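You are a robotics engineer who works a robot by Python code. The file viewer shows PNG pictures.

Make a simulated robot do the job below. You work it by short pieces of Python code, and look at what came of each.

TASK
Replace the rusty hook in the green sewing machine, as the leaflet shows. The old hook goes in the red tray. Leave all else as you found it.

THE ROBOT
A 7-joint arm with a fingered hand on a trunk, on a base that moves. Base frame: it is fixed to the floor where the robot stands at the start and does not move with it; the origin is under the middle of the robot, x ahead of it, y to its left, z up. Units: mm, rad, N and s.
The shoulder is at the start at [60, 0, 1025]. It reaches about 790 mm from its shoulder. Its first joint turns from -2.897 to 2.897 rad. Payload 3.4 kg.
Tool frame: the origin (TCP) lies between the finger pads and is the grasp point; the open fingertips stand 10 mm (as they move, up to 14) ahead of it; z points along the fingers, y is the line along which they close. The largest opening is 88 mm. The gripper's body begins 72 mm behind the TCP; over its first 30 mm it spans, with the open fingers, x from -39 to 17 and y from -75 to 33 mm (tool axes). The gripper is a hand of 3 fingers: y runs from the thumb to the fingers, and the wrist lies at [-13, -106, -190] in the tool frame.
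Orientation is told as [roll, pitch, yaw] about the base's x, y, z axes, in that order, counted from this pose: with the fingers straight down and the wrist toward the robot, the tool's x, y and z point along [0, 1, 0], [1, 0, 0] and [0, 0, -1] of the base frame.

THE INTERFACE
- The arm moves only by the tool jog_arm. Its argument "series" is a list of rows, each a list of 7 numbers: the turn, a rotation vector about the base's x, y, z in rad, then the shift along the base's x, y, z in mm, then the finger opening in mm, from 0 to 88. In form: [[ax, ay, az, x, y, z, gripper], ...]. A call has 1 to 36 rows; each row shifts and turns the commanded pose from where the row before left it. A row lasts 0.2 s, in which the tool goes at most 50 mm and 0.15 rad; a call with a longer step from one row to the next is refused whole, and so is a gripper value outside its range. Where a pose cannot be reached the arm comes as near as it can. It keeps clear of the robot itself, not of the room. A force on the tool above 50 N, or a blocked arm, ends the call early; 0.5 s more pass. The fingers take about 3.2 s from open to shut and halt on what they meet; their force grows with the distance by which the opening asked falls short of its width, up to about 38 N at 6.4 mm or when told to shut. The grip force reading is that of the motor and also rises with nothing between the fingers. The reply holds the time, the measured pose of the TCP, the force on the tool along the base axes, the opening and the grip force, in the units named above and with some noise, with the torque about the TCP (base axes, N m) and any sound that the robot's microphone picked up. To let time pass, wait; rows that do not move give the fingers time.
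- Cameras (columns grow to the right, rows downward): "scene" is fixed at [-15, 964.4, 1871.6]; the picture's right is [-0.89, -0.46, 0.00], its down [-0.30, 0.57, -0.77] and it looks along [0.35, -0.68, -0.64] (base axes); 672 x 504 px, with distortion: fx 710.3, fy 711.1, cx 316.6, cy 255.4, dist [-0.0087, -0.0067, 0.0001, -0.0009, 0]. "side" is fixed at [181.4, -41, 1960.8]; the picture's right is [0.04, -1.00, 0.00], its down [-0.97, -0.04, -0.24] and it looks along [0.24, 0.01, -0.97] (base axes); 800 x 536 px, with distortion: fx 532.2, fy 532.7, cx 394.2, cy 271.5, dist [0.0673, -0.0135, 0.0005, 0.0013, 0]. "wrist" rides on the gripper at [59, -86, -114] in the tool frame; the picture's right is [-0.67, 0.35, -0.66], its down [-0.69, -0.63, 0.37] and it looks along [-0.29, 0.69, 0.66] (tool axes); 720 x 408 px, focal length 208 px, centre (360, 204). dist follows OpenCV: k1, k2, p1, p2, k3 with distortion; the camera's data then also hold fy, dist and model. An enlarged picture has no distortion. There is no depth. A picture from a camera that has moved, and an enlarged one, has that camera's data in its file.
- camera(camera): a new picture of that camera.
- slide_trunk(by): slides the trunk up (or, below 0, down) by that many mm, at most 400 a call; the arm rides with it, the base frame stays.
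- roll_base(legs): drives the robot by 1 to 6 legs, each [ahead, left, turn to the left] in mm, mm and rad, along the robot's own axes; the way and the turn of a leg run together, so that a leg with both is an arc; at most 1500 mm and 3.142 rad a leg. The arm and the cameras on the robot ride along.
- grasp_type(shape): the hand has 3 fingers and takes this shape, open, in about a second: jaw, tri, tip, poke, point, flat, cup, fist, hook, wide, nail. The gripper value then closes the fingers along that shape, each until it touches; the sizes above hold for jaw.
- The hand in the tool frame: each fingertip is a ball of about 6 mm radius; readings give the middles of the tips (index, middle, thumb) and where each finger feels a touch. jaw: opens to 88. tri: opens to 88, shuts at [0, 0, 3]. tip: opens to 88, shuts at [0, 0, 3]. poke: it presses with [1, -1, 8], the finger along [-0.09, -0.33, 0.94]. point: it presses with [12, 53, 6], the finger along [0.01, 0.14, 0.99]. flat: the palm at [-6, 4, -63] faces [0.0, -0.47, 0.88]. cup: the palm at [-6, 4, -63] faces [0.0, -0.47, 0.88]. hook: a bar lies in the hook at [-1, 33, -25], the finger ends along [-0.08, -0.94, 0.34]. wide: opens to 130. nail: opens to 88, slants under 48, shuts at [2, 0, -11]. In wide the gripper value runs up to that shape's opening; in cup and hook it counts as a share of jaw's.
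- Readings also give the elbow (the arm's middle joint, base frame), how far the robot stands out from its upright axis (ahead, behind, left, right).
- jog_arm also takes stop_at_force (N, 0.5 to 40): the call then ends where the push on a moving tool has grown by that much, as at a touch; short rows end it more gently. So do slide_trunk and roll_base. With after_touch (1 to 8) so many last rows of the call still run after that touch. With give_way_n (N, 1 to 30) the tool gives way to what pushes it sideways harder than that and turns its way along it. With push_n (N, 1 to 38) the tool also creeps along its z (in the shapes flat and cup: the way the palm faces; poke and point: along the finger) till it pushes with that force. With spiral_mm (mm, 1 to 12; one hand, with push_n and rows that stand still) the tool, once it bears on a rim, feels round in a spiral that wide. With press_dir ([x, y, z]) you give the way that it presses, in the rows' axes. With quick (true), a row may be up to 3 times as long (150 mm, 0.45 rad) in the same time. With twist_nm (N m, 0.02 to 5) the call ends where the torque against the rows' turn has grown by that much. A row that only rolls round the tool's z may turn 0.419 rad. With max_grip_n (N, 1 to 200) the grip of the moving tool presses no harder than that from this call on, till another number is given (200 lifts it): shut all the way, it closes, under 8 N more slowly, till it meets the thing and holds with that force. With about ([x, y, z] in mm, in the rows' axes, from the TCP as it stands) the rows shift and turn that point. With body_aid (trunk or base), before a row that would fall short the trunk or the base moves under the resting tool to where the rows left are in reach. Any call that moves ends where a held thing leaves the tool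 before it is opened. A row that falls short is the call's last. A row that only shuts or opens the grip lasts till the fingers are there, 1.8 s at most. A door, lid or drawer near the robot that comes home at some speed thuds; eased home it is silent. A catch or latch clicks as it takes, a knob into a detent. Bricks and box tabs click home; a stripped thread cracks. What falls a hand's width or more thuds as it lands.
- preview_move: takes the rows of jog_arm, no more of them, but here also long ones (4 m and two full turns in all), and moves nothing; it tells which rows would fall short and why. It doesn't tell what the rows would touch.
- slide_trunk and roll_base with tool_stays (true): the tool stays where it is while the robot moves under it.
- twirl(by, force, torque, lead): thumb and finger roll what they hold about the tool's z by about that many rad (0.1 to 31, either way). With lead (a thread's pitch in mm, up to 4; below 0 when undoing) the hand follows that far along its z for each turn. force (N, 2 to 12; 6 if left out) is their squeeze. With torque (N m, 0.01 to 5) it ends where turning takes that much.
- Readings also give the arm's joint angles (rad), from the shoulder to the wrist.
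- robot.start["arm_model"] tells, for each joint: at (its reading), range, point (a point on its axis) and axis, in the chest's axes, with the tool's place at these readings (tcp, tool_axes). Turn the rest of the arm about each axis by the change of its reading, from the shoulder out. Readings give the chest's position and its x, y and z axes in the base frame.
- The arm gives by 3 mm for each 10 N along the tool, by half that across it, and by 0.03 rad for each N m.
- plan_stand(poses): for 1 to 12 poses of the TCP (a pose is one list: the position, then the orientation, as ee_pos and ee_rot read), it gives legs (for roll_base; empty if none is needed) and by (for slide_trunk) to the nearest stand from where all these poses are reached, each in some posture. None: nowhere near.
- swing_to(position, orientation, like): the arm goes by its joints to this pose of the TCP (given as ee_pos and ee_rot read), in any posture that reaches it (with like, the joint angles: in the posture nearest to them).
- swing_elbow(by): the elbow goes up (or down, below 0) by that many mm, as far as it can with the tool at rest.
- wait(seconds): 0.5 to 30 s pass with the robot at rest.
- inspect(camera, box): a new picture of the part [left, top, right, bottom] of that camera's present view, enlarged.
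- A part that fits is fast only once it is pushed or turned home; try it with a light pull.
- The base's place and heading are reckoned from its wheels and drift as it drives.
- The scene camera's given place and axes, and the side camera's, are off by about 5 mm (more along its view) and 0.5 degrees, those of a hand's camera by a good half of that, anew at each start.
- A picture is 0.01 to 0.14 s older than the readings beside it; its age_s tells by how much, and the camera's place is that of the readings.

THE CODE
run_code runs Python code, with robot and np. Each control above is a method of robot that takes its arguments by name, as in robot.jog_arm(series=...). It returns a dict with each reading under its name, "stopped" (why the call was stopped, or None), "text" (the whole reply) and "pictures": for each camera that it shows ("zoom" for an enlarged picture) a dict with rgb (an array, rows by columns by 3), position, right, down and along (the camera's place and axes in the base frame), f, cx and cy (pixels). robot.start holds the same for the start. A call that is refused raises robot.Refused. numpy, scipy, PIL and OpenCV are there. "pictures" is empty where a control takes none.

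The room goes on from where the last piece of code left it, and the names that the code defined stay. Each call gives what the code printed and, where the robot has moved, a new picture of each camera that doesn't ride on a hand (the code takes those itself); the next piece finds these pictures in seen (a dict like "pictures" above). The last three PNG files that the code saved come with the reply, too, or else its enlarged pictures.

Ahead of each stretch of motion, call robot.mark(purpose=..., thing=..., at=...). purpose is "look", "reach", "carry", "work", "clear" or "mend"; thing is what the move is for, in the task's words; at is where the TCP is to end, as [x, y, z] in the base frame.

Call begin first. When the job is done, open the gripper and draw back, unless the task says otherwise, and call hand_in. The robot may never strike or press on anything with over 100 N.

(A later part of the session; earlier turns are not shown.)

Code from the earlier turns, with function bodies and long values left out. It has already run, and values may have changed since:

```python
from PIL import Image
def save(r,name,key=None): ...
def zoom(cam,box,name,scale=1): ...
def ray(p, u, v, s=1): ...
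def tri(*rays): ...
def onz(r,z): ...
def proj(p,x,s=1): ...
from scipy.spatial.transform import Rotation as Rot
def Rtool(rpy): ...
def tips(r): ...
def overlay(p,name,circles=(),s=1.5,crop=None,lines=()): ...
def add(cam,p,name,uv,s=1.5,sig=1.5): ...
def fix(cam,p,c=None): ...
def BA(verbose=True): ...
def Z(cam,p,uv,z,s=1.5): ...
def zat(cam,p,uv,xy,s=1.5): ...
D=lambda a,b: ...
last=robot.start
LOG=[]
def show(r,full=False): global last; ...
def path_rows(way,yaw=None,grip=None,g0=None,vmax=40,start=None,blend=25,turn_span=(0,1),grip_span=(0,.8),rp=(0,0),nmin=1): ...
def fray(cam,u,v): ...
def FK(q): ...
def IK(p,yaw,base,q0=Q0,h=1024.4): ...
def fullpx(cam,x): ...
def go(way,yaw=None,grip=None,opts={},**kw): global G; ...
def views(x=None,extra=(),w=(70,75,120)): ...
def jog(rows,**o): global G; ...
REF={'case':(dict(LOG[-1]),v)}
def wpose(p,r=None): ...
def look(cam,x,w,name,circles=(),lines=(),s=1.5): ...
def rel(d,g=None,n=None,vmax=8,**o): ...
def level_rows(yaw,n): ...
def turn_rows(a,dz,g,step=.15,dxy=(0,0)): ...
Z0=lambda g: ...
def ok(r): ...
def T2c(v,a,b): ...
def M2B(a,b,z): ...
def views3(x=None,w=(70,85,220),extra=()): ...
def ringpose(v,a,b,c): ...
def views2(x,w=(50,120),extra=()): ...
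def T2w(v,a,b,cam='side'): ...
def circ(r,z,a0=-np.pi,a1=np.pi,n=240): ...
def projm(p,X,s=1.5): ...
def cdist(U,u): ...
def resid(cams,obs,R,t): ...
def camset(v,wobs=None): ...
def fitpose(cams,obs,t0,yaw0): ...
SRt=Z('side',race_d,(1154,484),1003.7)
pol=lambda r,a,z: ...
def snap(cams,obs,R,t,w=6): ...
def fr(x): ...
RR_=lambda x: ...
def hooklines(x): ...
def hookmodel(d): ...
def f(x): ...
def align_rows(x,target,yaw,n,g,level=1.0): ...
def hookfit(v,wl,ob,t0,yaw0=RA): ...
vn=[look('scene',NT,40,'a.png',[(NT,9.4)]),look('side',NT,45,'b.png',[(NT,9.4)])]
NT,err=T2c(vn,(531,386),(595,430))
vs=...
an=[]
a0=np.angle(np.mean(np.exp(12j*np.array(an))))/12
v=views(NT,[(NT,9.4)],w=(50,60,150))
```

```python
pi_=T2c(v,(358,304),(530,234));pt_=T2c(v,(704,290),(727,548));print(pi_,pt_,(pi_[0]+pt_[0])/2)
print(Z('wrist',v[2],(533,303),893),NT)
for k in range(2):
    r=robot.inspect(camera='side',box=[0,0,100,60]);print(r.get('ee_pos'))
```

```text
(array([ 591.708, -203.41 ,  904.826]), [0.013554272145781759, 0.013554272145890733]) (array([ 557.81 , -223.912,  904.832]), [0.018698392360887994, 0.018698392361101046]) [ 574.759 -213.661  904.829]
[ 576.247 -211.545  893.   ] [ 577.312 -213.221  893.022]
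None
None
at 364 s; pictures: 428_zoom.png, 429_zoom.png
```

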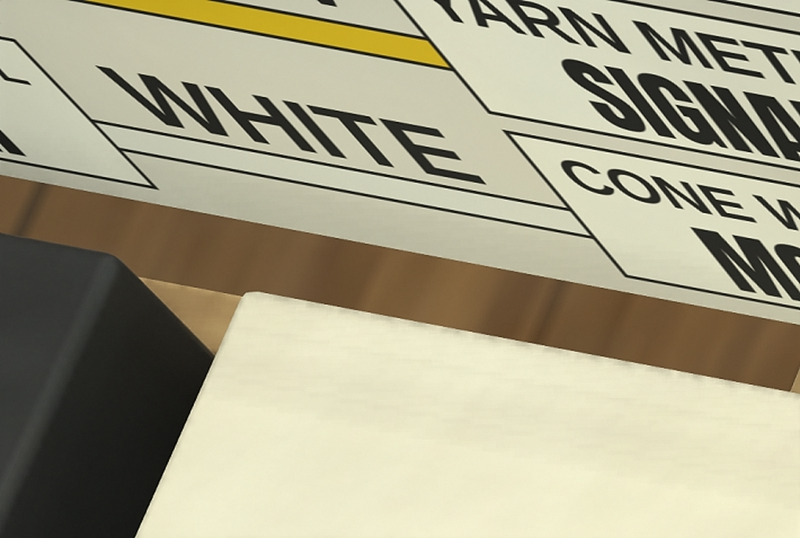

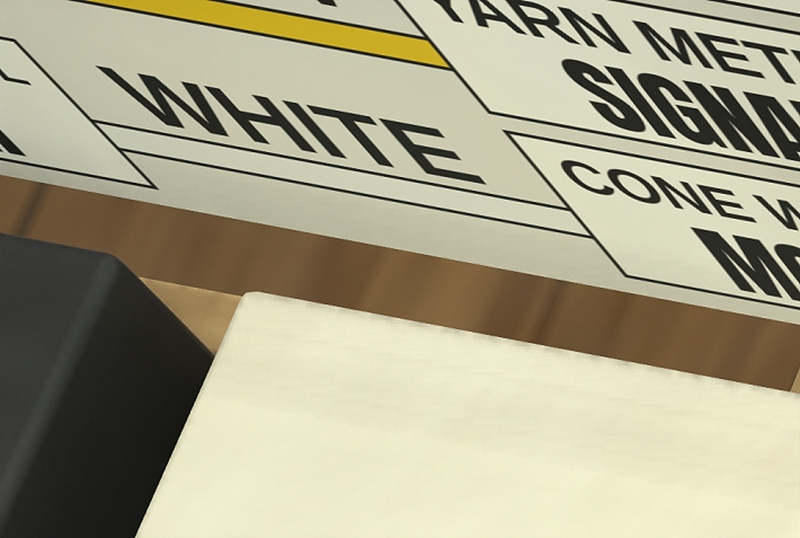

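```python
rel([2.1,0.3,-15.3],27,vmax=5,stop_at_force=3)
v=views(NT,[(NT,9.4)],w=(50,60,150))
print(tips(last))
```

```text
clock: 366.4 | ee_pos: [579.8, -213.8, 891.2] | ee_rot: [-0.003, -0.005, 0.535] | force: [0.2, -0.3, 0.1] | torque: [0.03, 0.01, -0.01] | finger_gap: 27.9 | gripper_force: 0.1 | shape: tip | fingertips: [[-0.7, 20.3, 3.4], [-8.1, -3.3, -38.7], [0.1, -19.8, 3.2]] | joint angles: [0.229, 0.429, -0.314, 1.838, 1.031, 0.81, -1.745] | joints allow a turn about the tool's z of: [3.665, -2.269]
[[ 597.64  -204.053  887.904]
 [ 580.865 -222.449  929.907]
 [ 562.735 -223.809  887.901]]
at 366 s; pictures: scene, side, a.png, b.png, c.png
```

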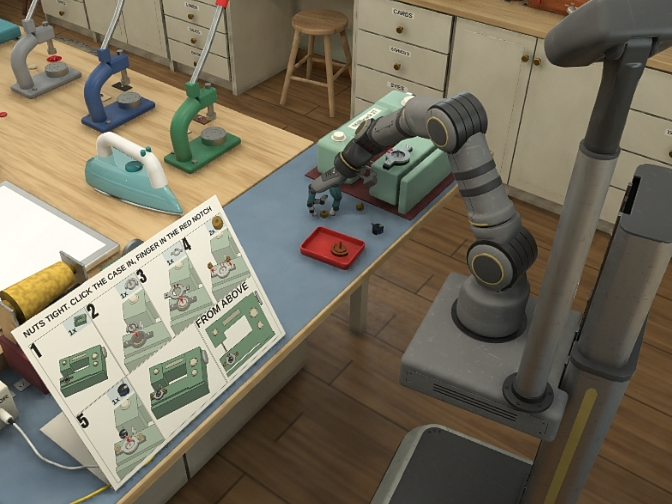

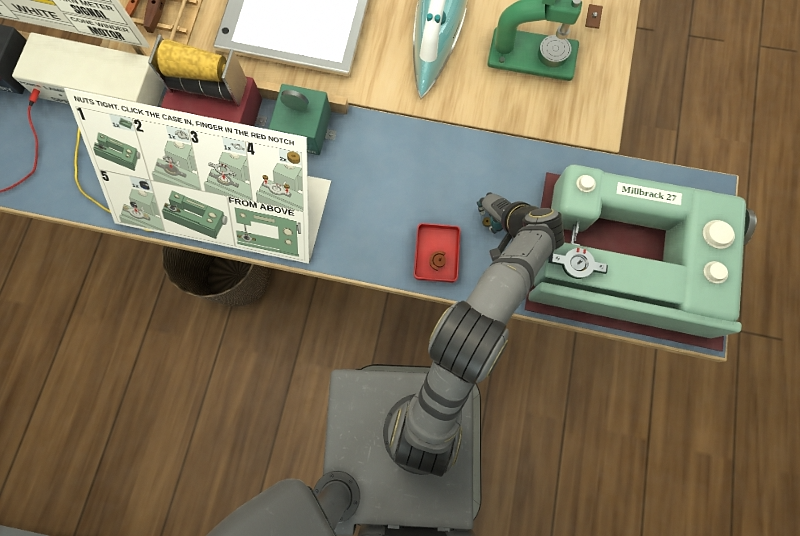

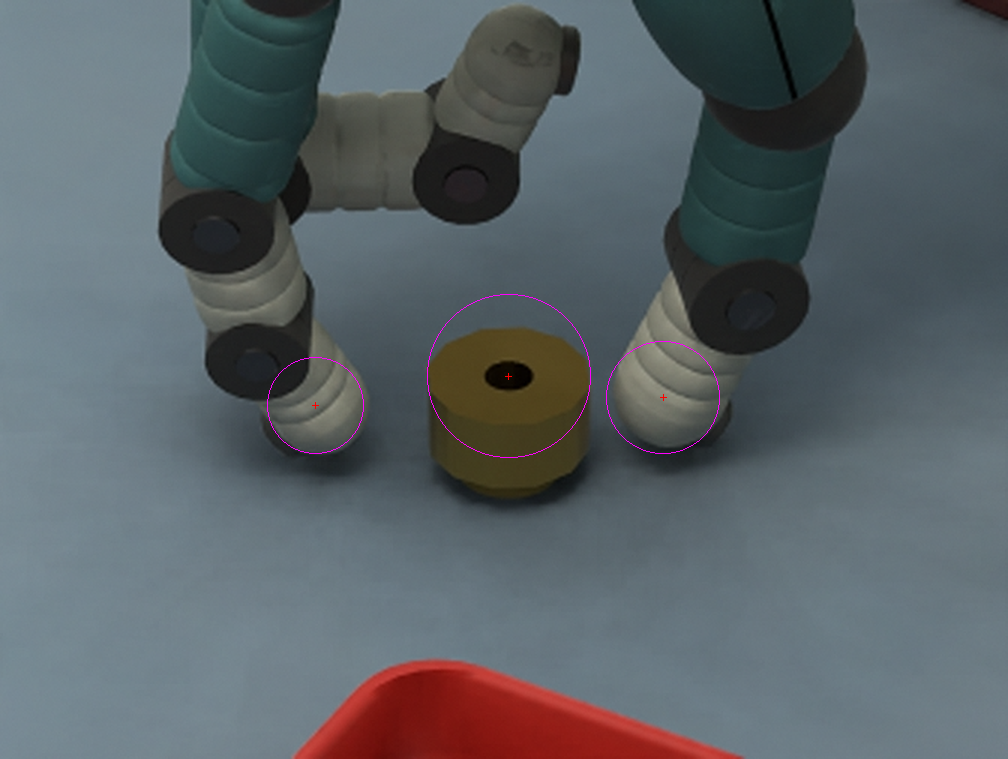

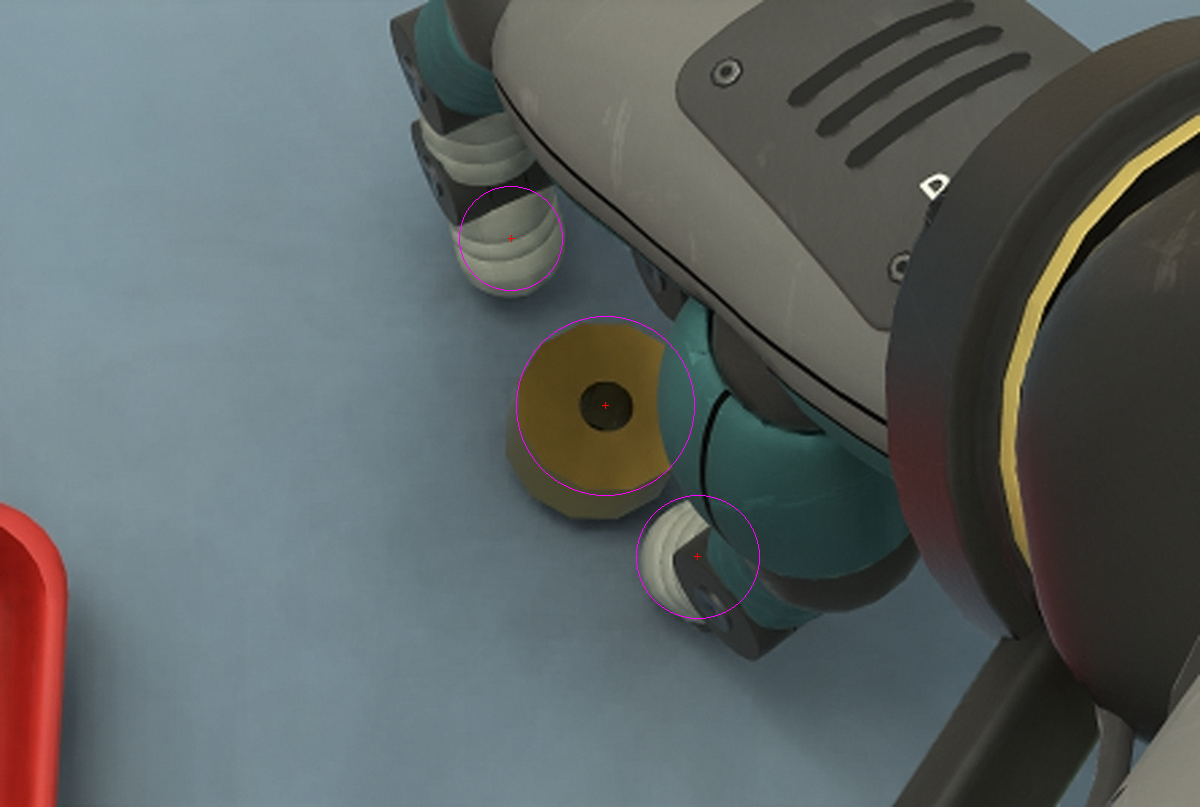

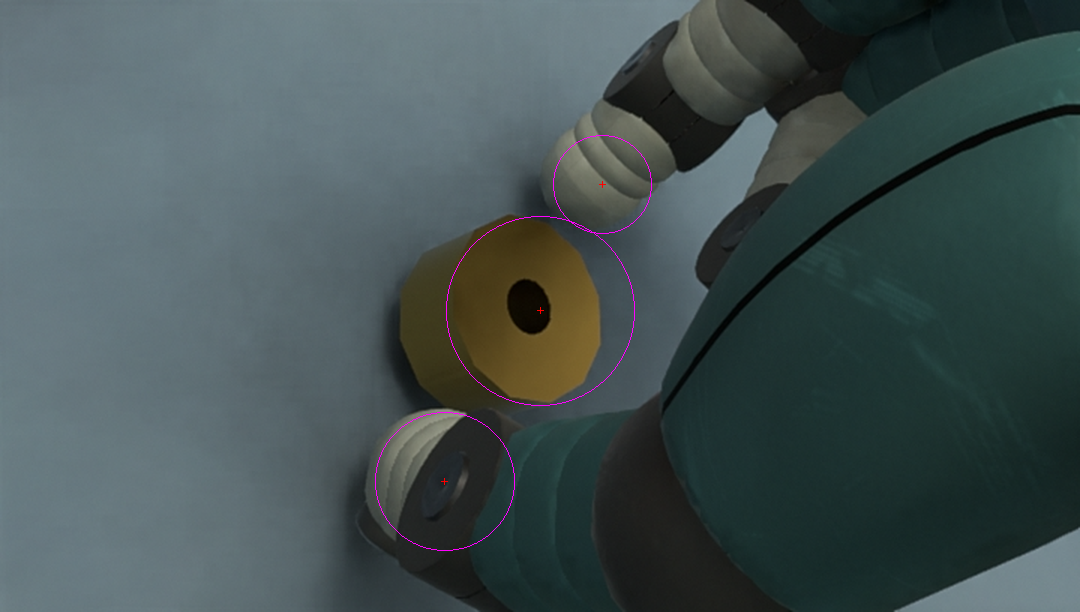

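```python
pi_=T2c(v,(316,402),(509,243));pt_=T2c(v,(668,392),(699,556));m=(pi_[0]+pt_[0])/2;print(pi_,pt_,m)
e=np.array([np.cos(.535),np.sin(.535),0]);n_=np.array([-e[1],e[0],0]);print((NT-m)@e,(NT-m)@n_)
```

```text
(array([ 597.066, -203.645,  888.78 ]), [0.25900393484920187, 0.25900393484916445]) (array([ 562.284, -223.77 ,  888.953]), [0.16374806398963043, 0.16374806398963784]) [ 579.675 -213.708  888.866]
-1.7843195993799594 1.623356744124679
at 366 s; pictures: none, as the robot has not moved
```

```python
jog([[0,0,0,-1.2,0.2,0,25],[0,0,0,-0.9,0.1,0,23],Z0(21),Z0(0),Z0(0)],max_grip_n=8)
v=views(NT,[(NT,9.4)],w=(50,60,150))
print(tips(last))
```

```text
clock: 368.5 | ee_pos: [578.6, -215.0, 890.5] | ee_rot: [-0.003, -0.005, 0.535] | force: [0.4, -0.2, -0.7] | mean force: [-0.17, -0.08, 0.33] | torque: [-0.03, 0.02, 0.01] | finger_gap: 15.6 | gripper_force: 8.2 | shape: tip | fingertips: [[-0.2, 13.3, 3.5], [-6.8, -3.3, -45.8], [-0.5, -12.8, 1.6]] | touch: [[0.4, 9.0, 3.3], -, [-0.3, -9.1, 1.6]] | joint angles: [0.23, 0.426, -0.314, 1.845, 1.031, 0.808, -1.751] | joints allow a turn about the tool's z of: [3.665, -2.269]
[[ 590.164 -208.391  887.067]
 [ 578.961 -222.531  936.303]
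 [ 567.853 -221.956  888.838]]
at 369 s; pictures: scene, side, a.png, b.png, c.png
```

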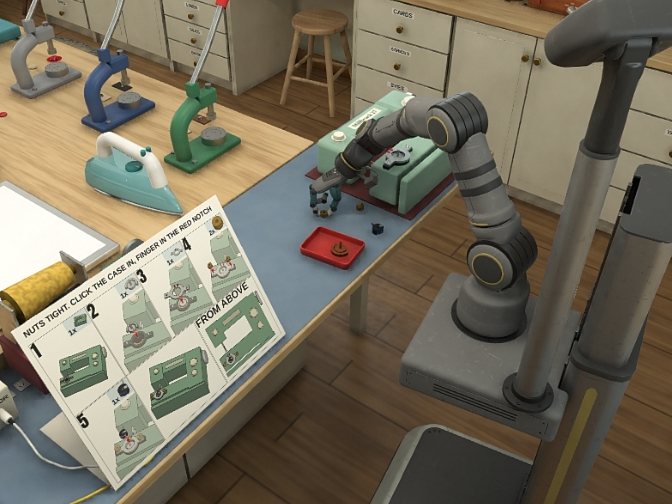

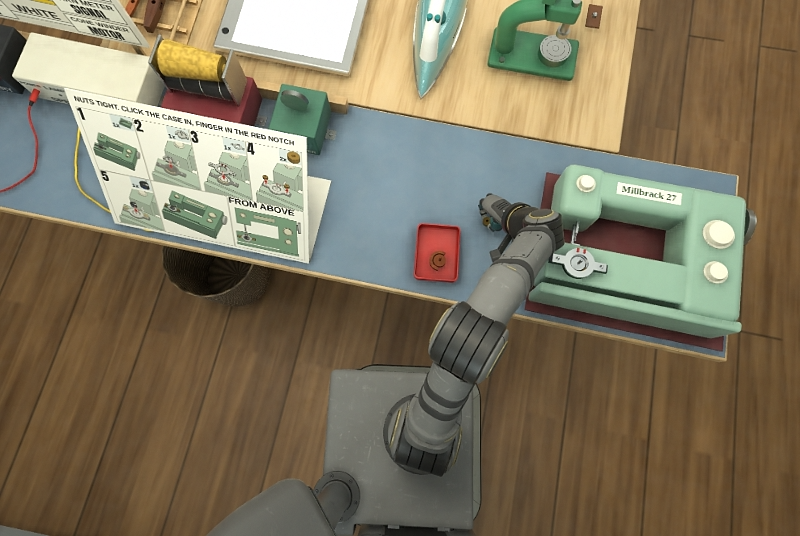

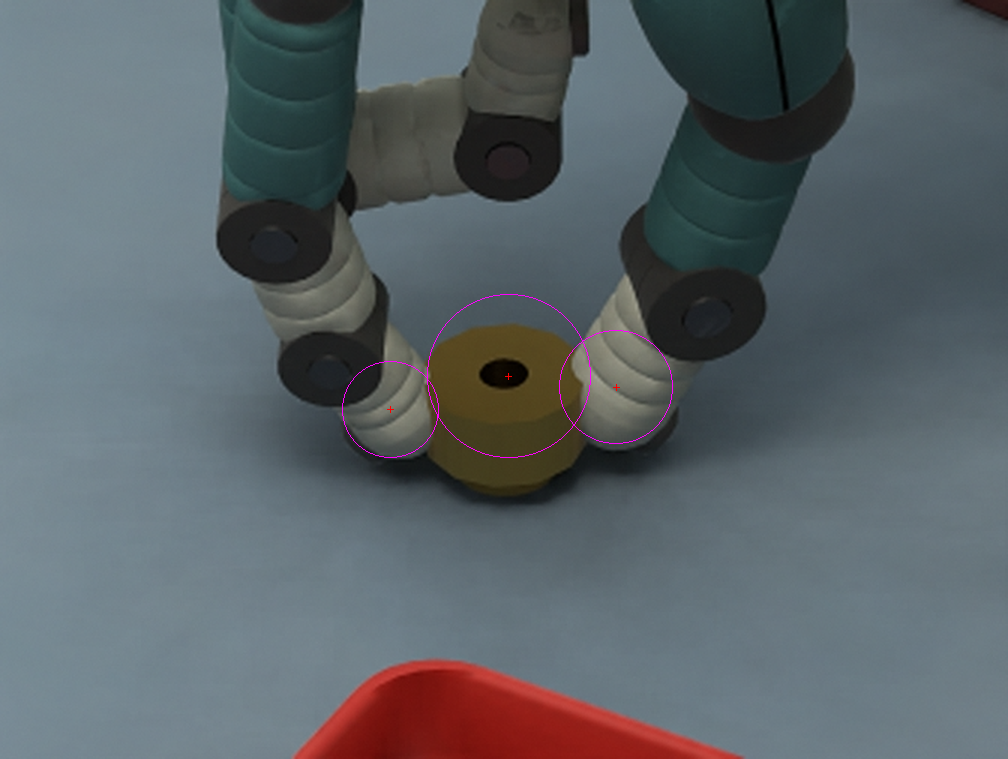

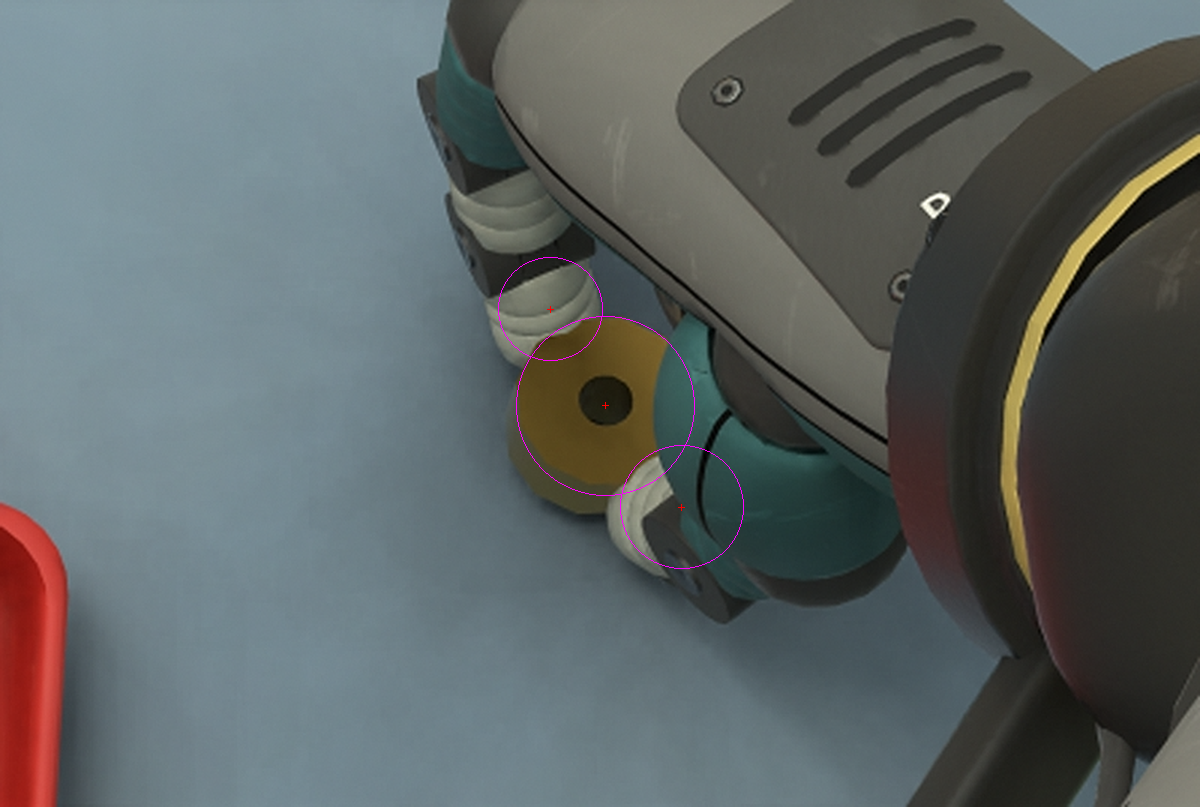

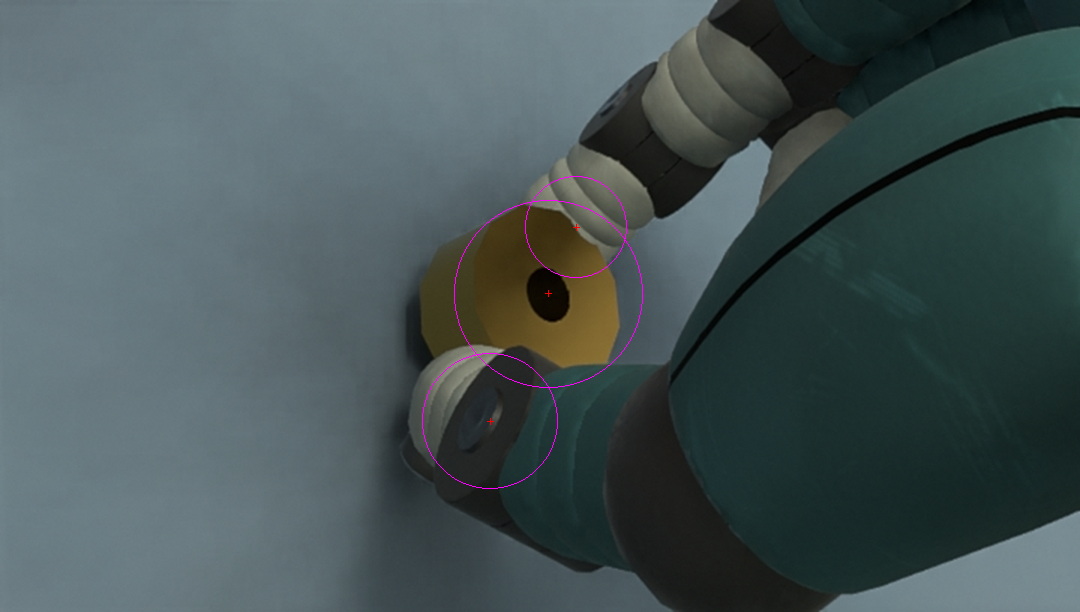

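```python
robot.mark(purpose='carry',thing='first brass nut',at=[457.4,-405.6,1019])
REF['nut1_grip']=v
p=np.array(last['ee_pos'])
ok(go([[p[0],p[1],975],[500,-280,1050],[SRt[0],SRt[1],1048],[SRt[0],SRt[1],1019]],1.0,0,blend=40,vmax=32))
v=views(SRt+[0,0,8],[(SRt,2.5)],w=(50,60,150))
print(tips(last))
```

```text
clock: 372.1 | ee_pos: [454.9, -402.7, 1018.3] | ee_rot: [0.004, -0.003, 1.007] | force: [0.6, 0.2, 0.1] | torque: [0.02, 0.0, 0.01] | finger_gap: 15.6 | gripper_force: 8.1 | shape: tip | fingertips: [[1.4, 13.3, 3.2], [-6.1, -2.6, -49.1], [0.8, -13.2, 2.7]] | touch: [[2.0, 8.8, 3.2], -, [0.3, -7.9, 1.8]] | joint angles: [0.705, 0.651, -0.494, 1.107, 0.836, 1.806, -2.117] | joints allow a turn about the tool's z of: [1.745, -0.349]
[[ 460.818 -390.695 1015.146]
 [ 458.754 -408.387 1067.367]
 [ 447.165 -413.417 1015.564]]
at 372 s; pictures: scene, side, a.png, b.png, c.png
```

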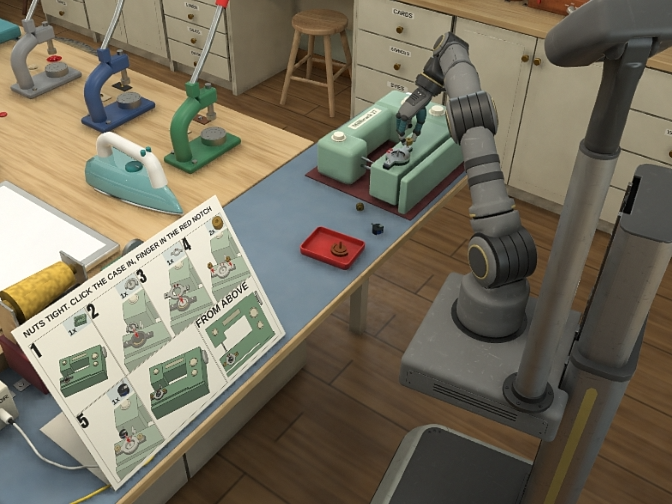

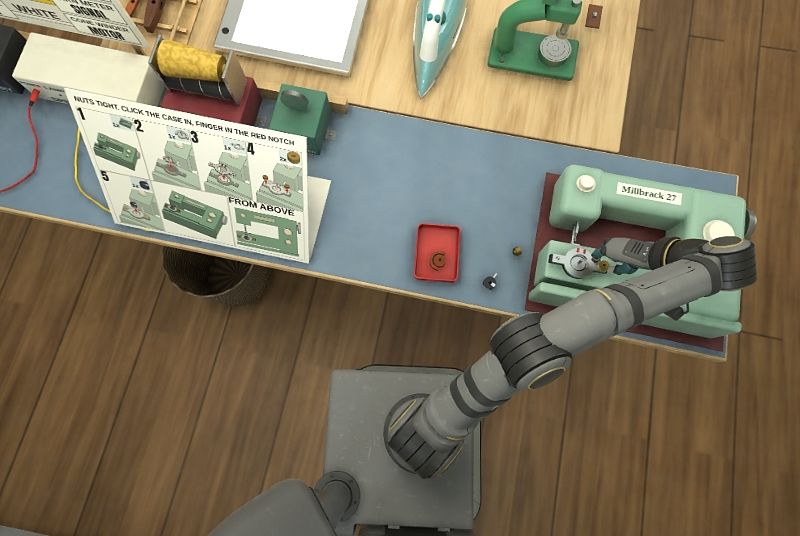

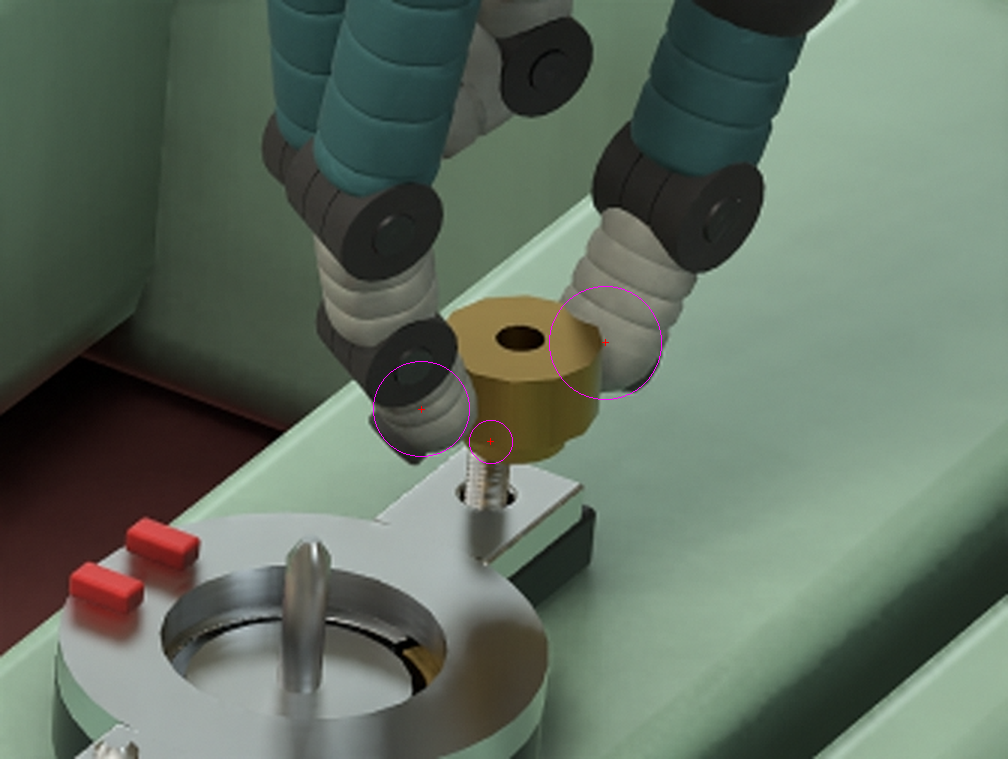

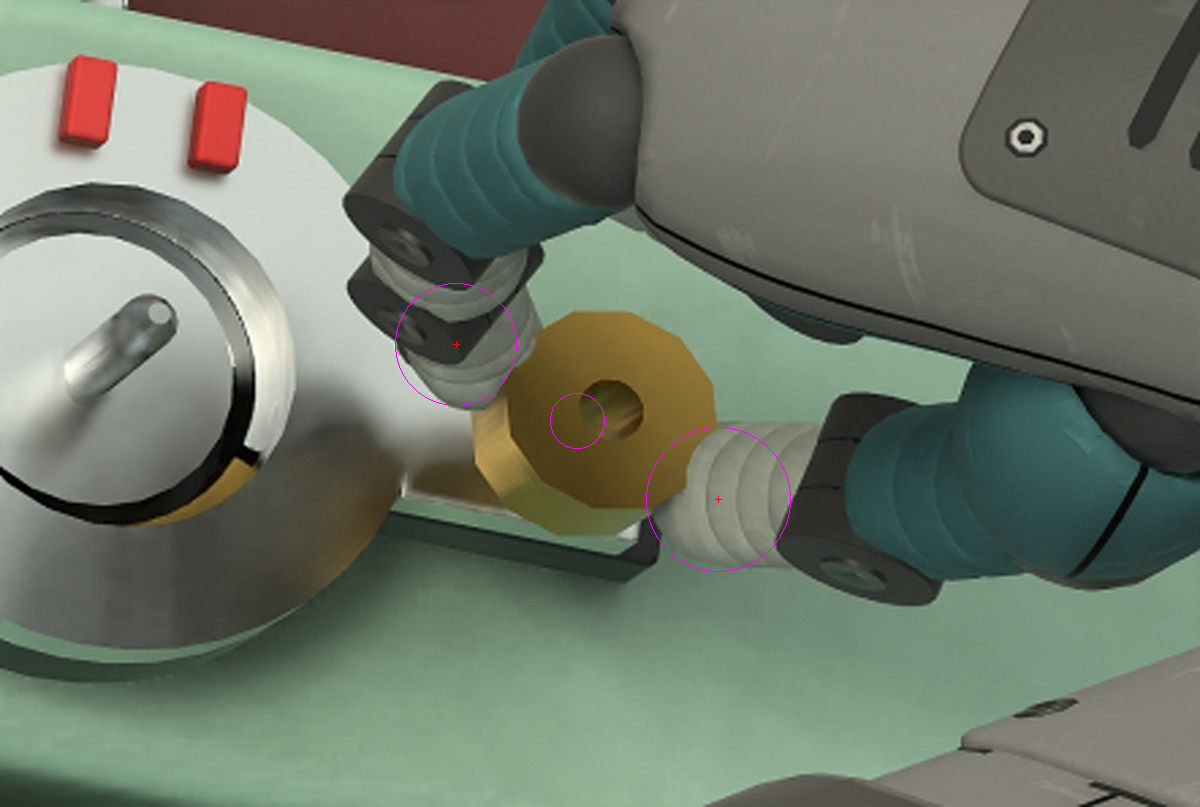

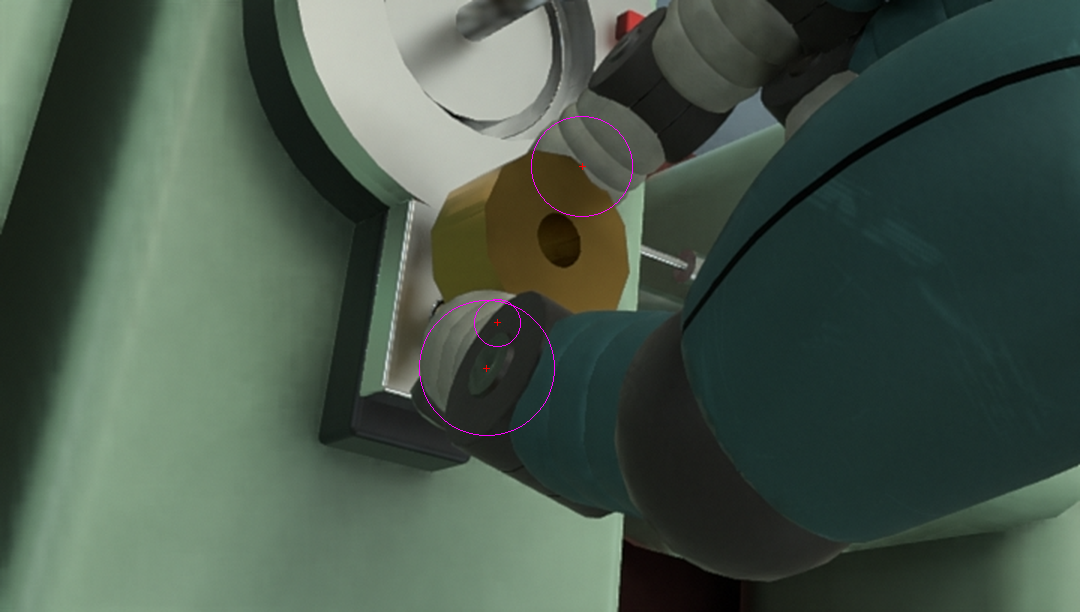

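```python
nt=T2c(v,(520,338),(611,410));print(nt,SRt-nt[0])
```

```text
(array([ 453.79 , -402.351, 1020.285]), [0.016937786503104298, 0.016937786503069846]) [  3.56   -3.291 -16.585]
at 372 s; pictures: none, as the robot has not moved
```

```python
def nutwire(t,az,rv=(0,0,0)):
    R=Rot.from_rotvec(rv).as_matrix();a=az+np.pi/12+np.arange(13)*np.pi/6
    top=np.c_[9.5*np.cos(a),9.5*np.sin(a),0*a]
    L=[top,top+[0,0,-9],circ(5.75,-13,n=30),circ(2.8,0,n=20)]
    return [l@R.T+t for l in L]
def nutshow(v,t,az,rv=(0,0,0),cams=('scene','side')):
    ims=[]
    for cam,p in zip(cams,v):
        q=fix(cam,p);u=proj(q,t-[0,0,5],3)
        overlay(q,'tmp.png',(),3,crop=[int(u[0]-300),int(u[1]-300),int(u[0]+300),int(u[1]+300)],lines=nutwire(t,az,rv));ims.append(np.array(Image.open('tmp.png'))[:600,:600])
    import os;os.remove('tmp.png')
    Image.fromarray(np.hstack(ims)).save('n.png')
nutshow(v,nt[0],1.012)
```

```text
at 372 s; pictures: n.png
```

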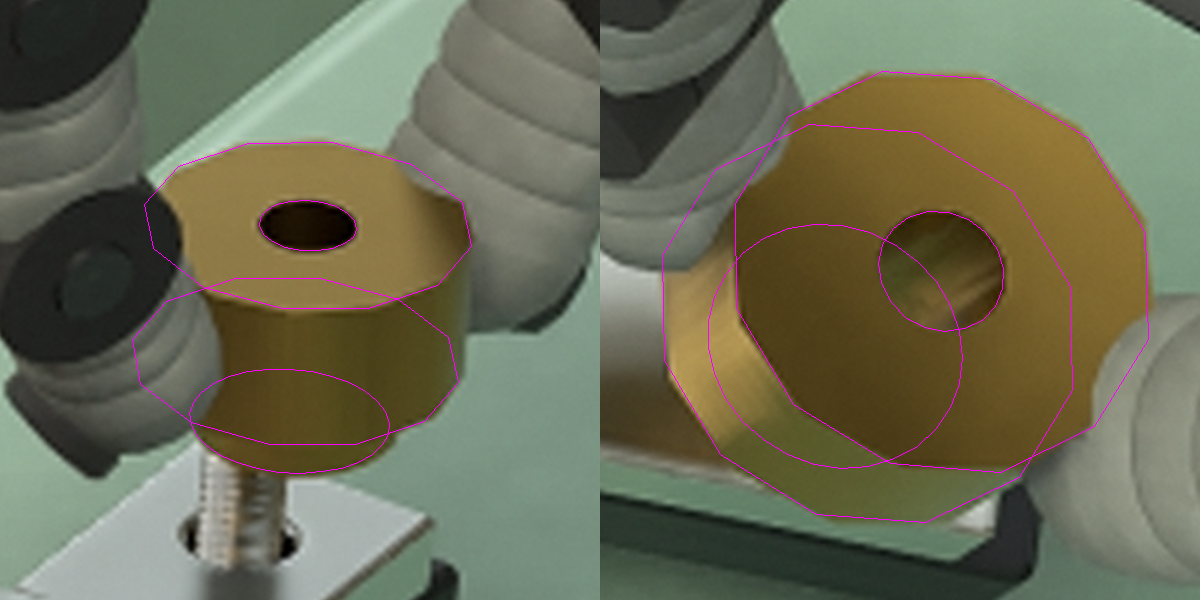

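```python
rel([3.0,-3.1,-2.6],0,vmax=2.5,stop_at_force=2)
v=views(SRt+[0,0,8],[(SRt+[0,0,14],2.8)],w=(50,60,150))
def hole(v,guess):
    # centre of the dark bore in scene and side pictures
    uv=[]
    for cam,p in zip(('scene','side'),v):
        q=fix(cam,p);u=proj(q,guess,1.0);im=np.array(p['rgb'],float)
        uv.append(u)
    return uv
```

```text
clock: 373.1 | ee_pos: [458.9, -406.3, 1017.2] | ee_rot: [0.004, -0.001, 1.007] | force: [-0.5, -0.4, -0.1] | torque: [0.02, -0.02, 0.01] | finger_gap: 15.6 | gripper_force: 7.9 | shape: tip | fingertips: [[1.4, 13.3, 3.2], [-6.1, -2.6, -49.1], [0.8, -13.2, 2.7]] | touch: [[1.6, 9.0, 3.2], -, [0.5, -8.4, 1.6]] | joint angles: [0.714, 0.675, -0.489, 1.073, 0.843, 1.812, -2.11] | joints allow a turn about the tool's z of: [1.745, -0.349]
at 373 s; pictures: scene, side, a.png, b.png, c.png
```

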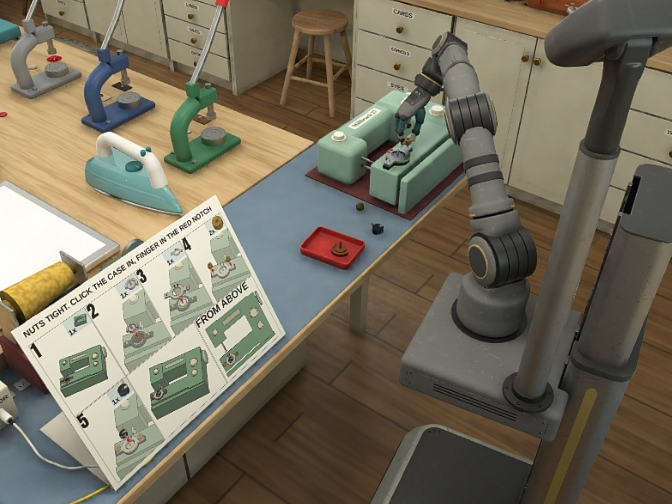

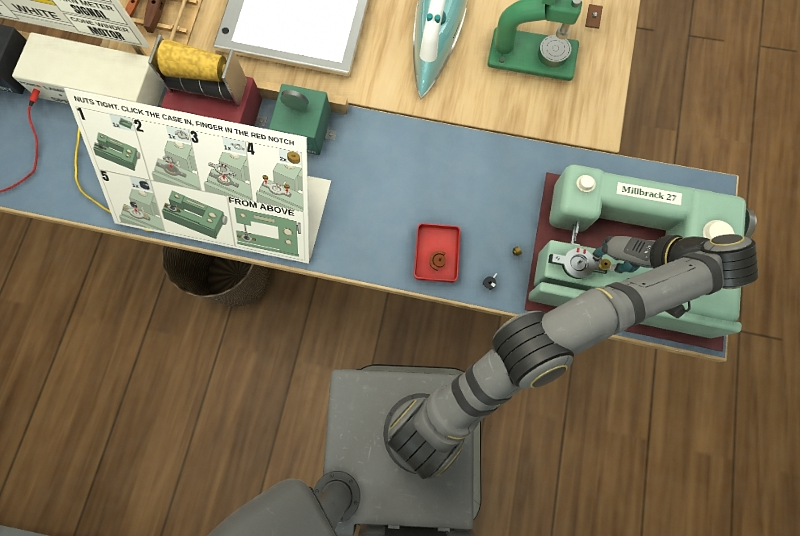

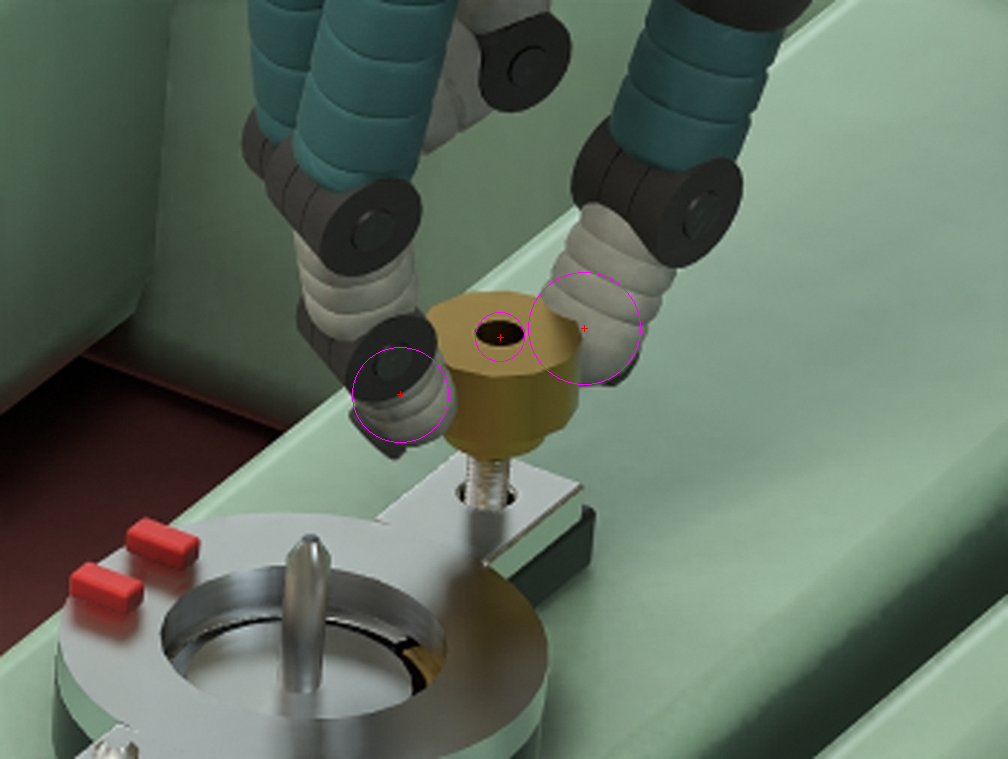

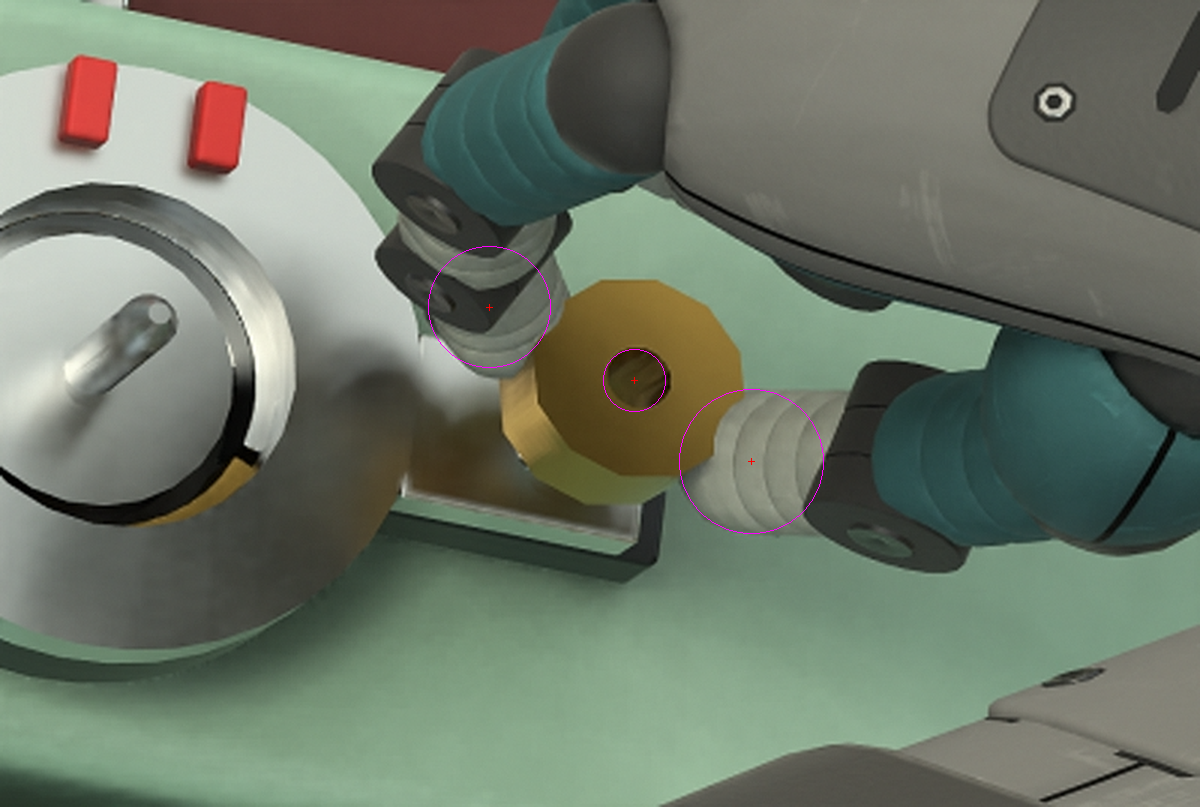

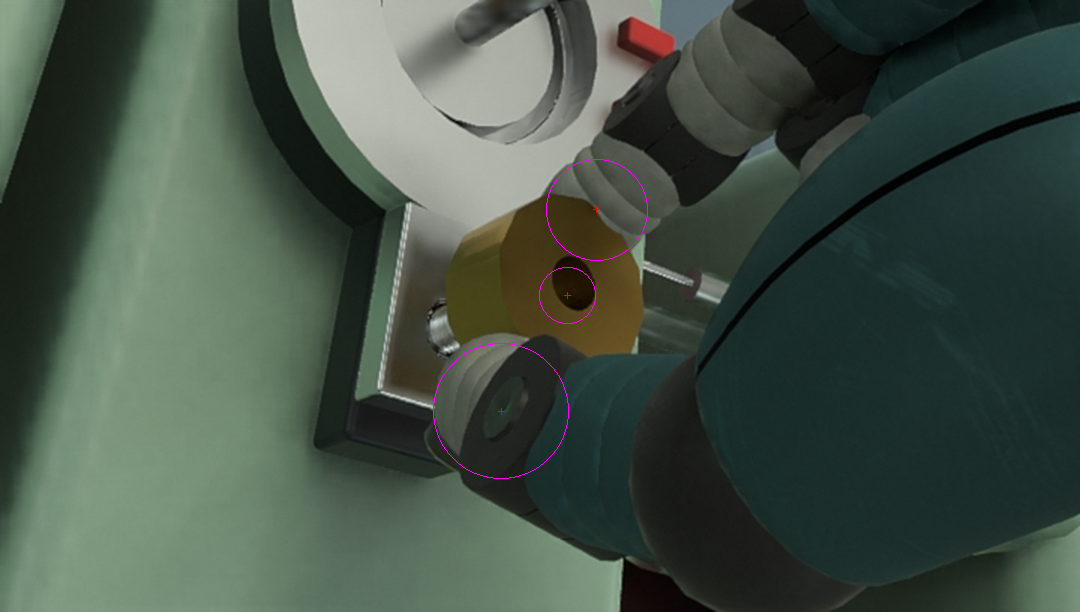

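```python
print(T2c(v,(500,333),(638,378)))
robot.mark(purpose='carry',thing='first brass nut',at=[458.5,-406,1010])
jog([[0,0,0,0,0,-1.2,0]]*6+[Z0(0)],stop_at_force=2)
v=views(SRt+[0,0,8],[(SRt+[0,0,8.3],2.8)],w=(50,60,150))
```

```text
(array([ 457.478, -405.772, 1018.14 ]), [0.014067717345792978, 0.014067717345851894])
clock: 375.1 | ee_pos: [458.5, -407.0, 1009.7] | ee_rot: [0.004, -0.001, 1.007] | force: [0.5, 1.3, 1.0] | torque: [0.06, -0.01, -0.02] | finger_gap: 15.6 | gripper_force: 8.2 | shape: tip | fingertips: [[1.4, 13.3, 3.2], [-6.1, -2.6, -49.1], [0.8, -13.2, 2.7]] | touch: [[1.3, 8.2, 3.0], -, [1.3, -8.0, 2.5]] | joint angles: [0.712, 0.677, -0.485, 1.093, 0.841, 1.796, -2.122] | joints allow a turn about the tool's z of: [1.745, -0.349] | stopped in row 7: the force on the tool changed by as much as was asked; the commanded pose now lies on the row's line, as far along as the tool got
at 375 s; pictures: scene, side, a.png, b.png, c.png
```

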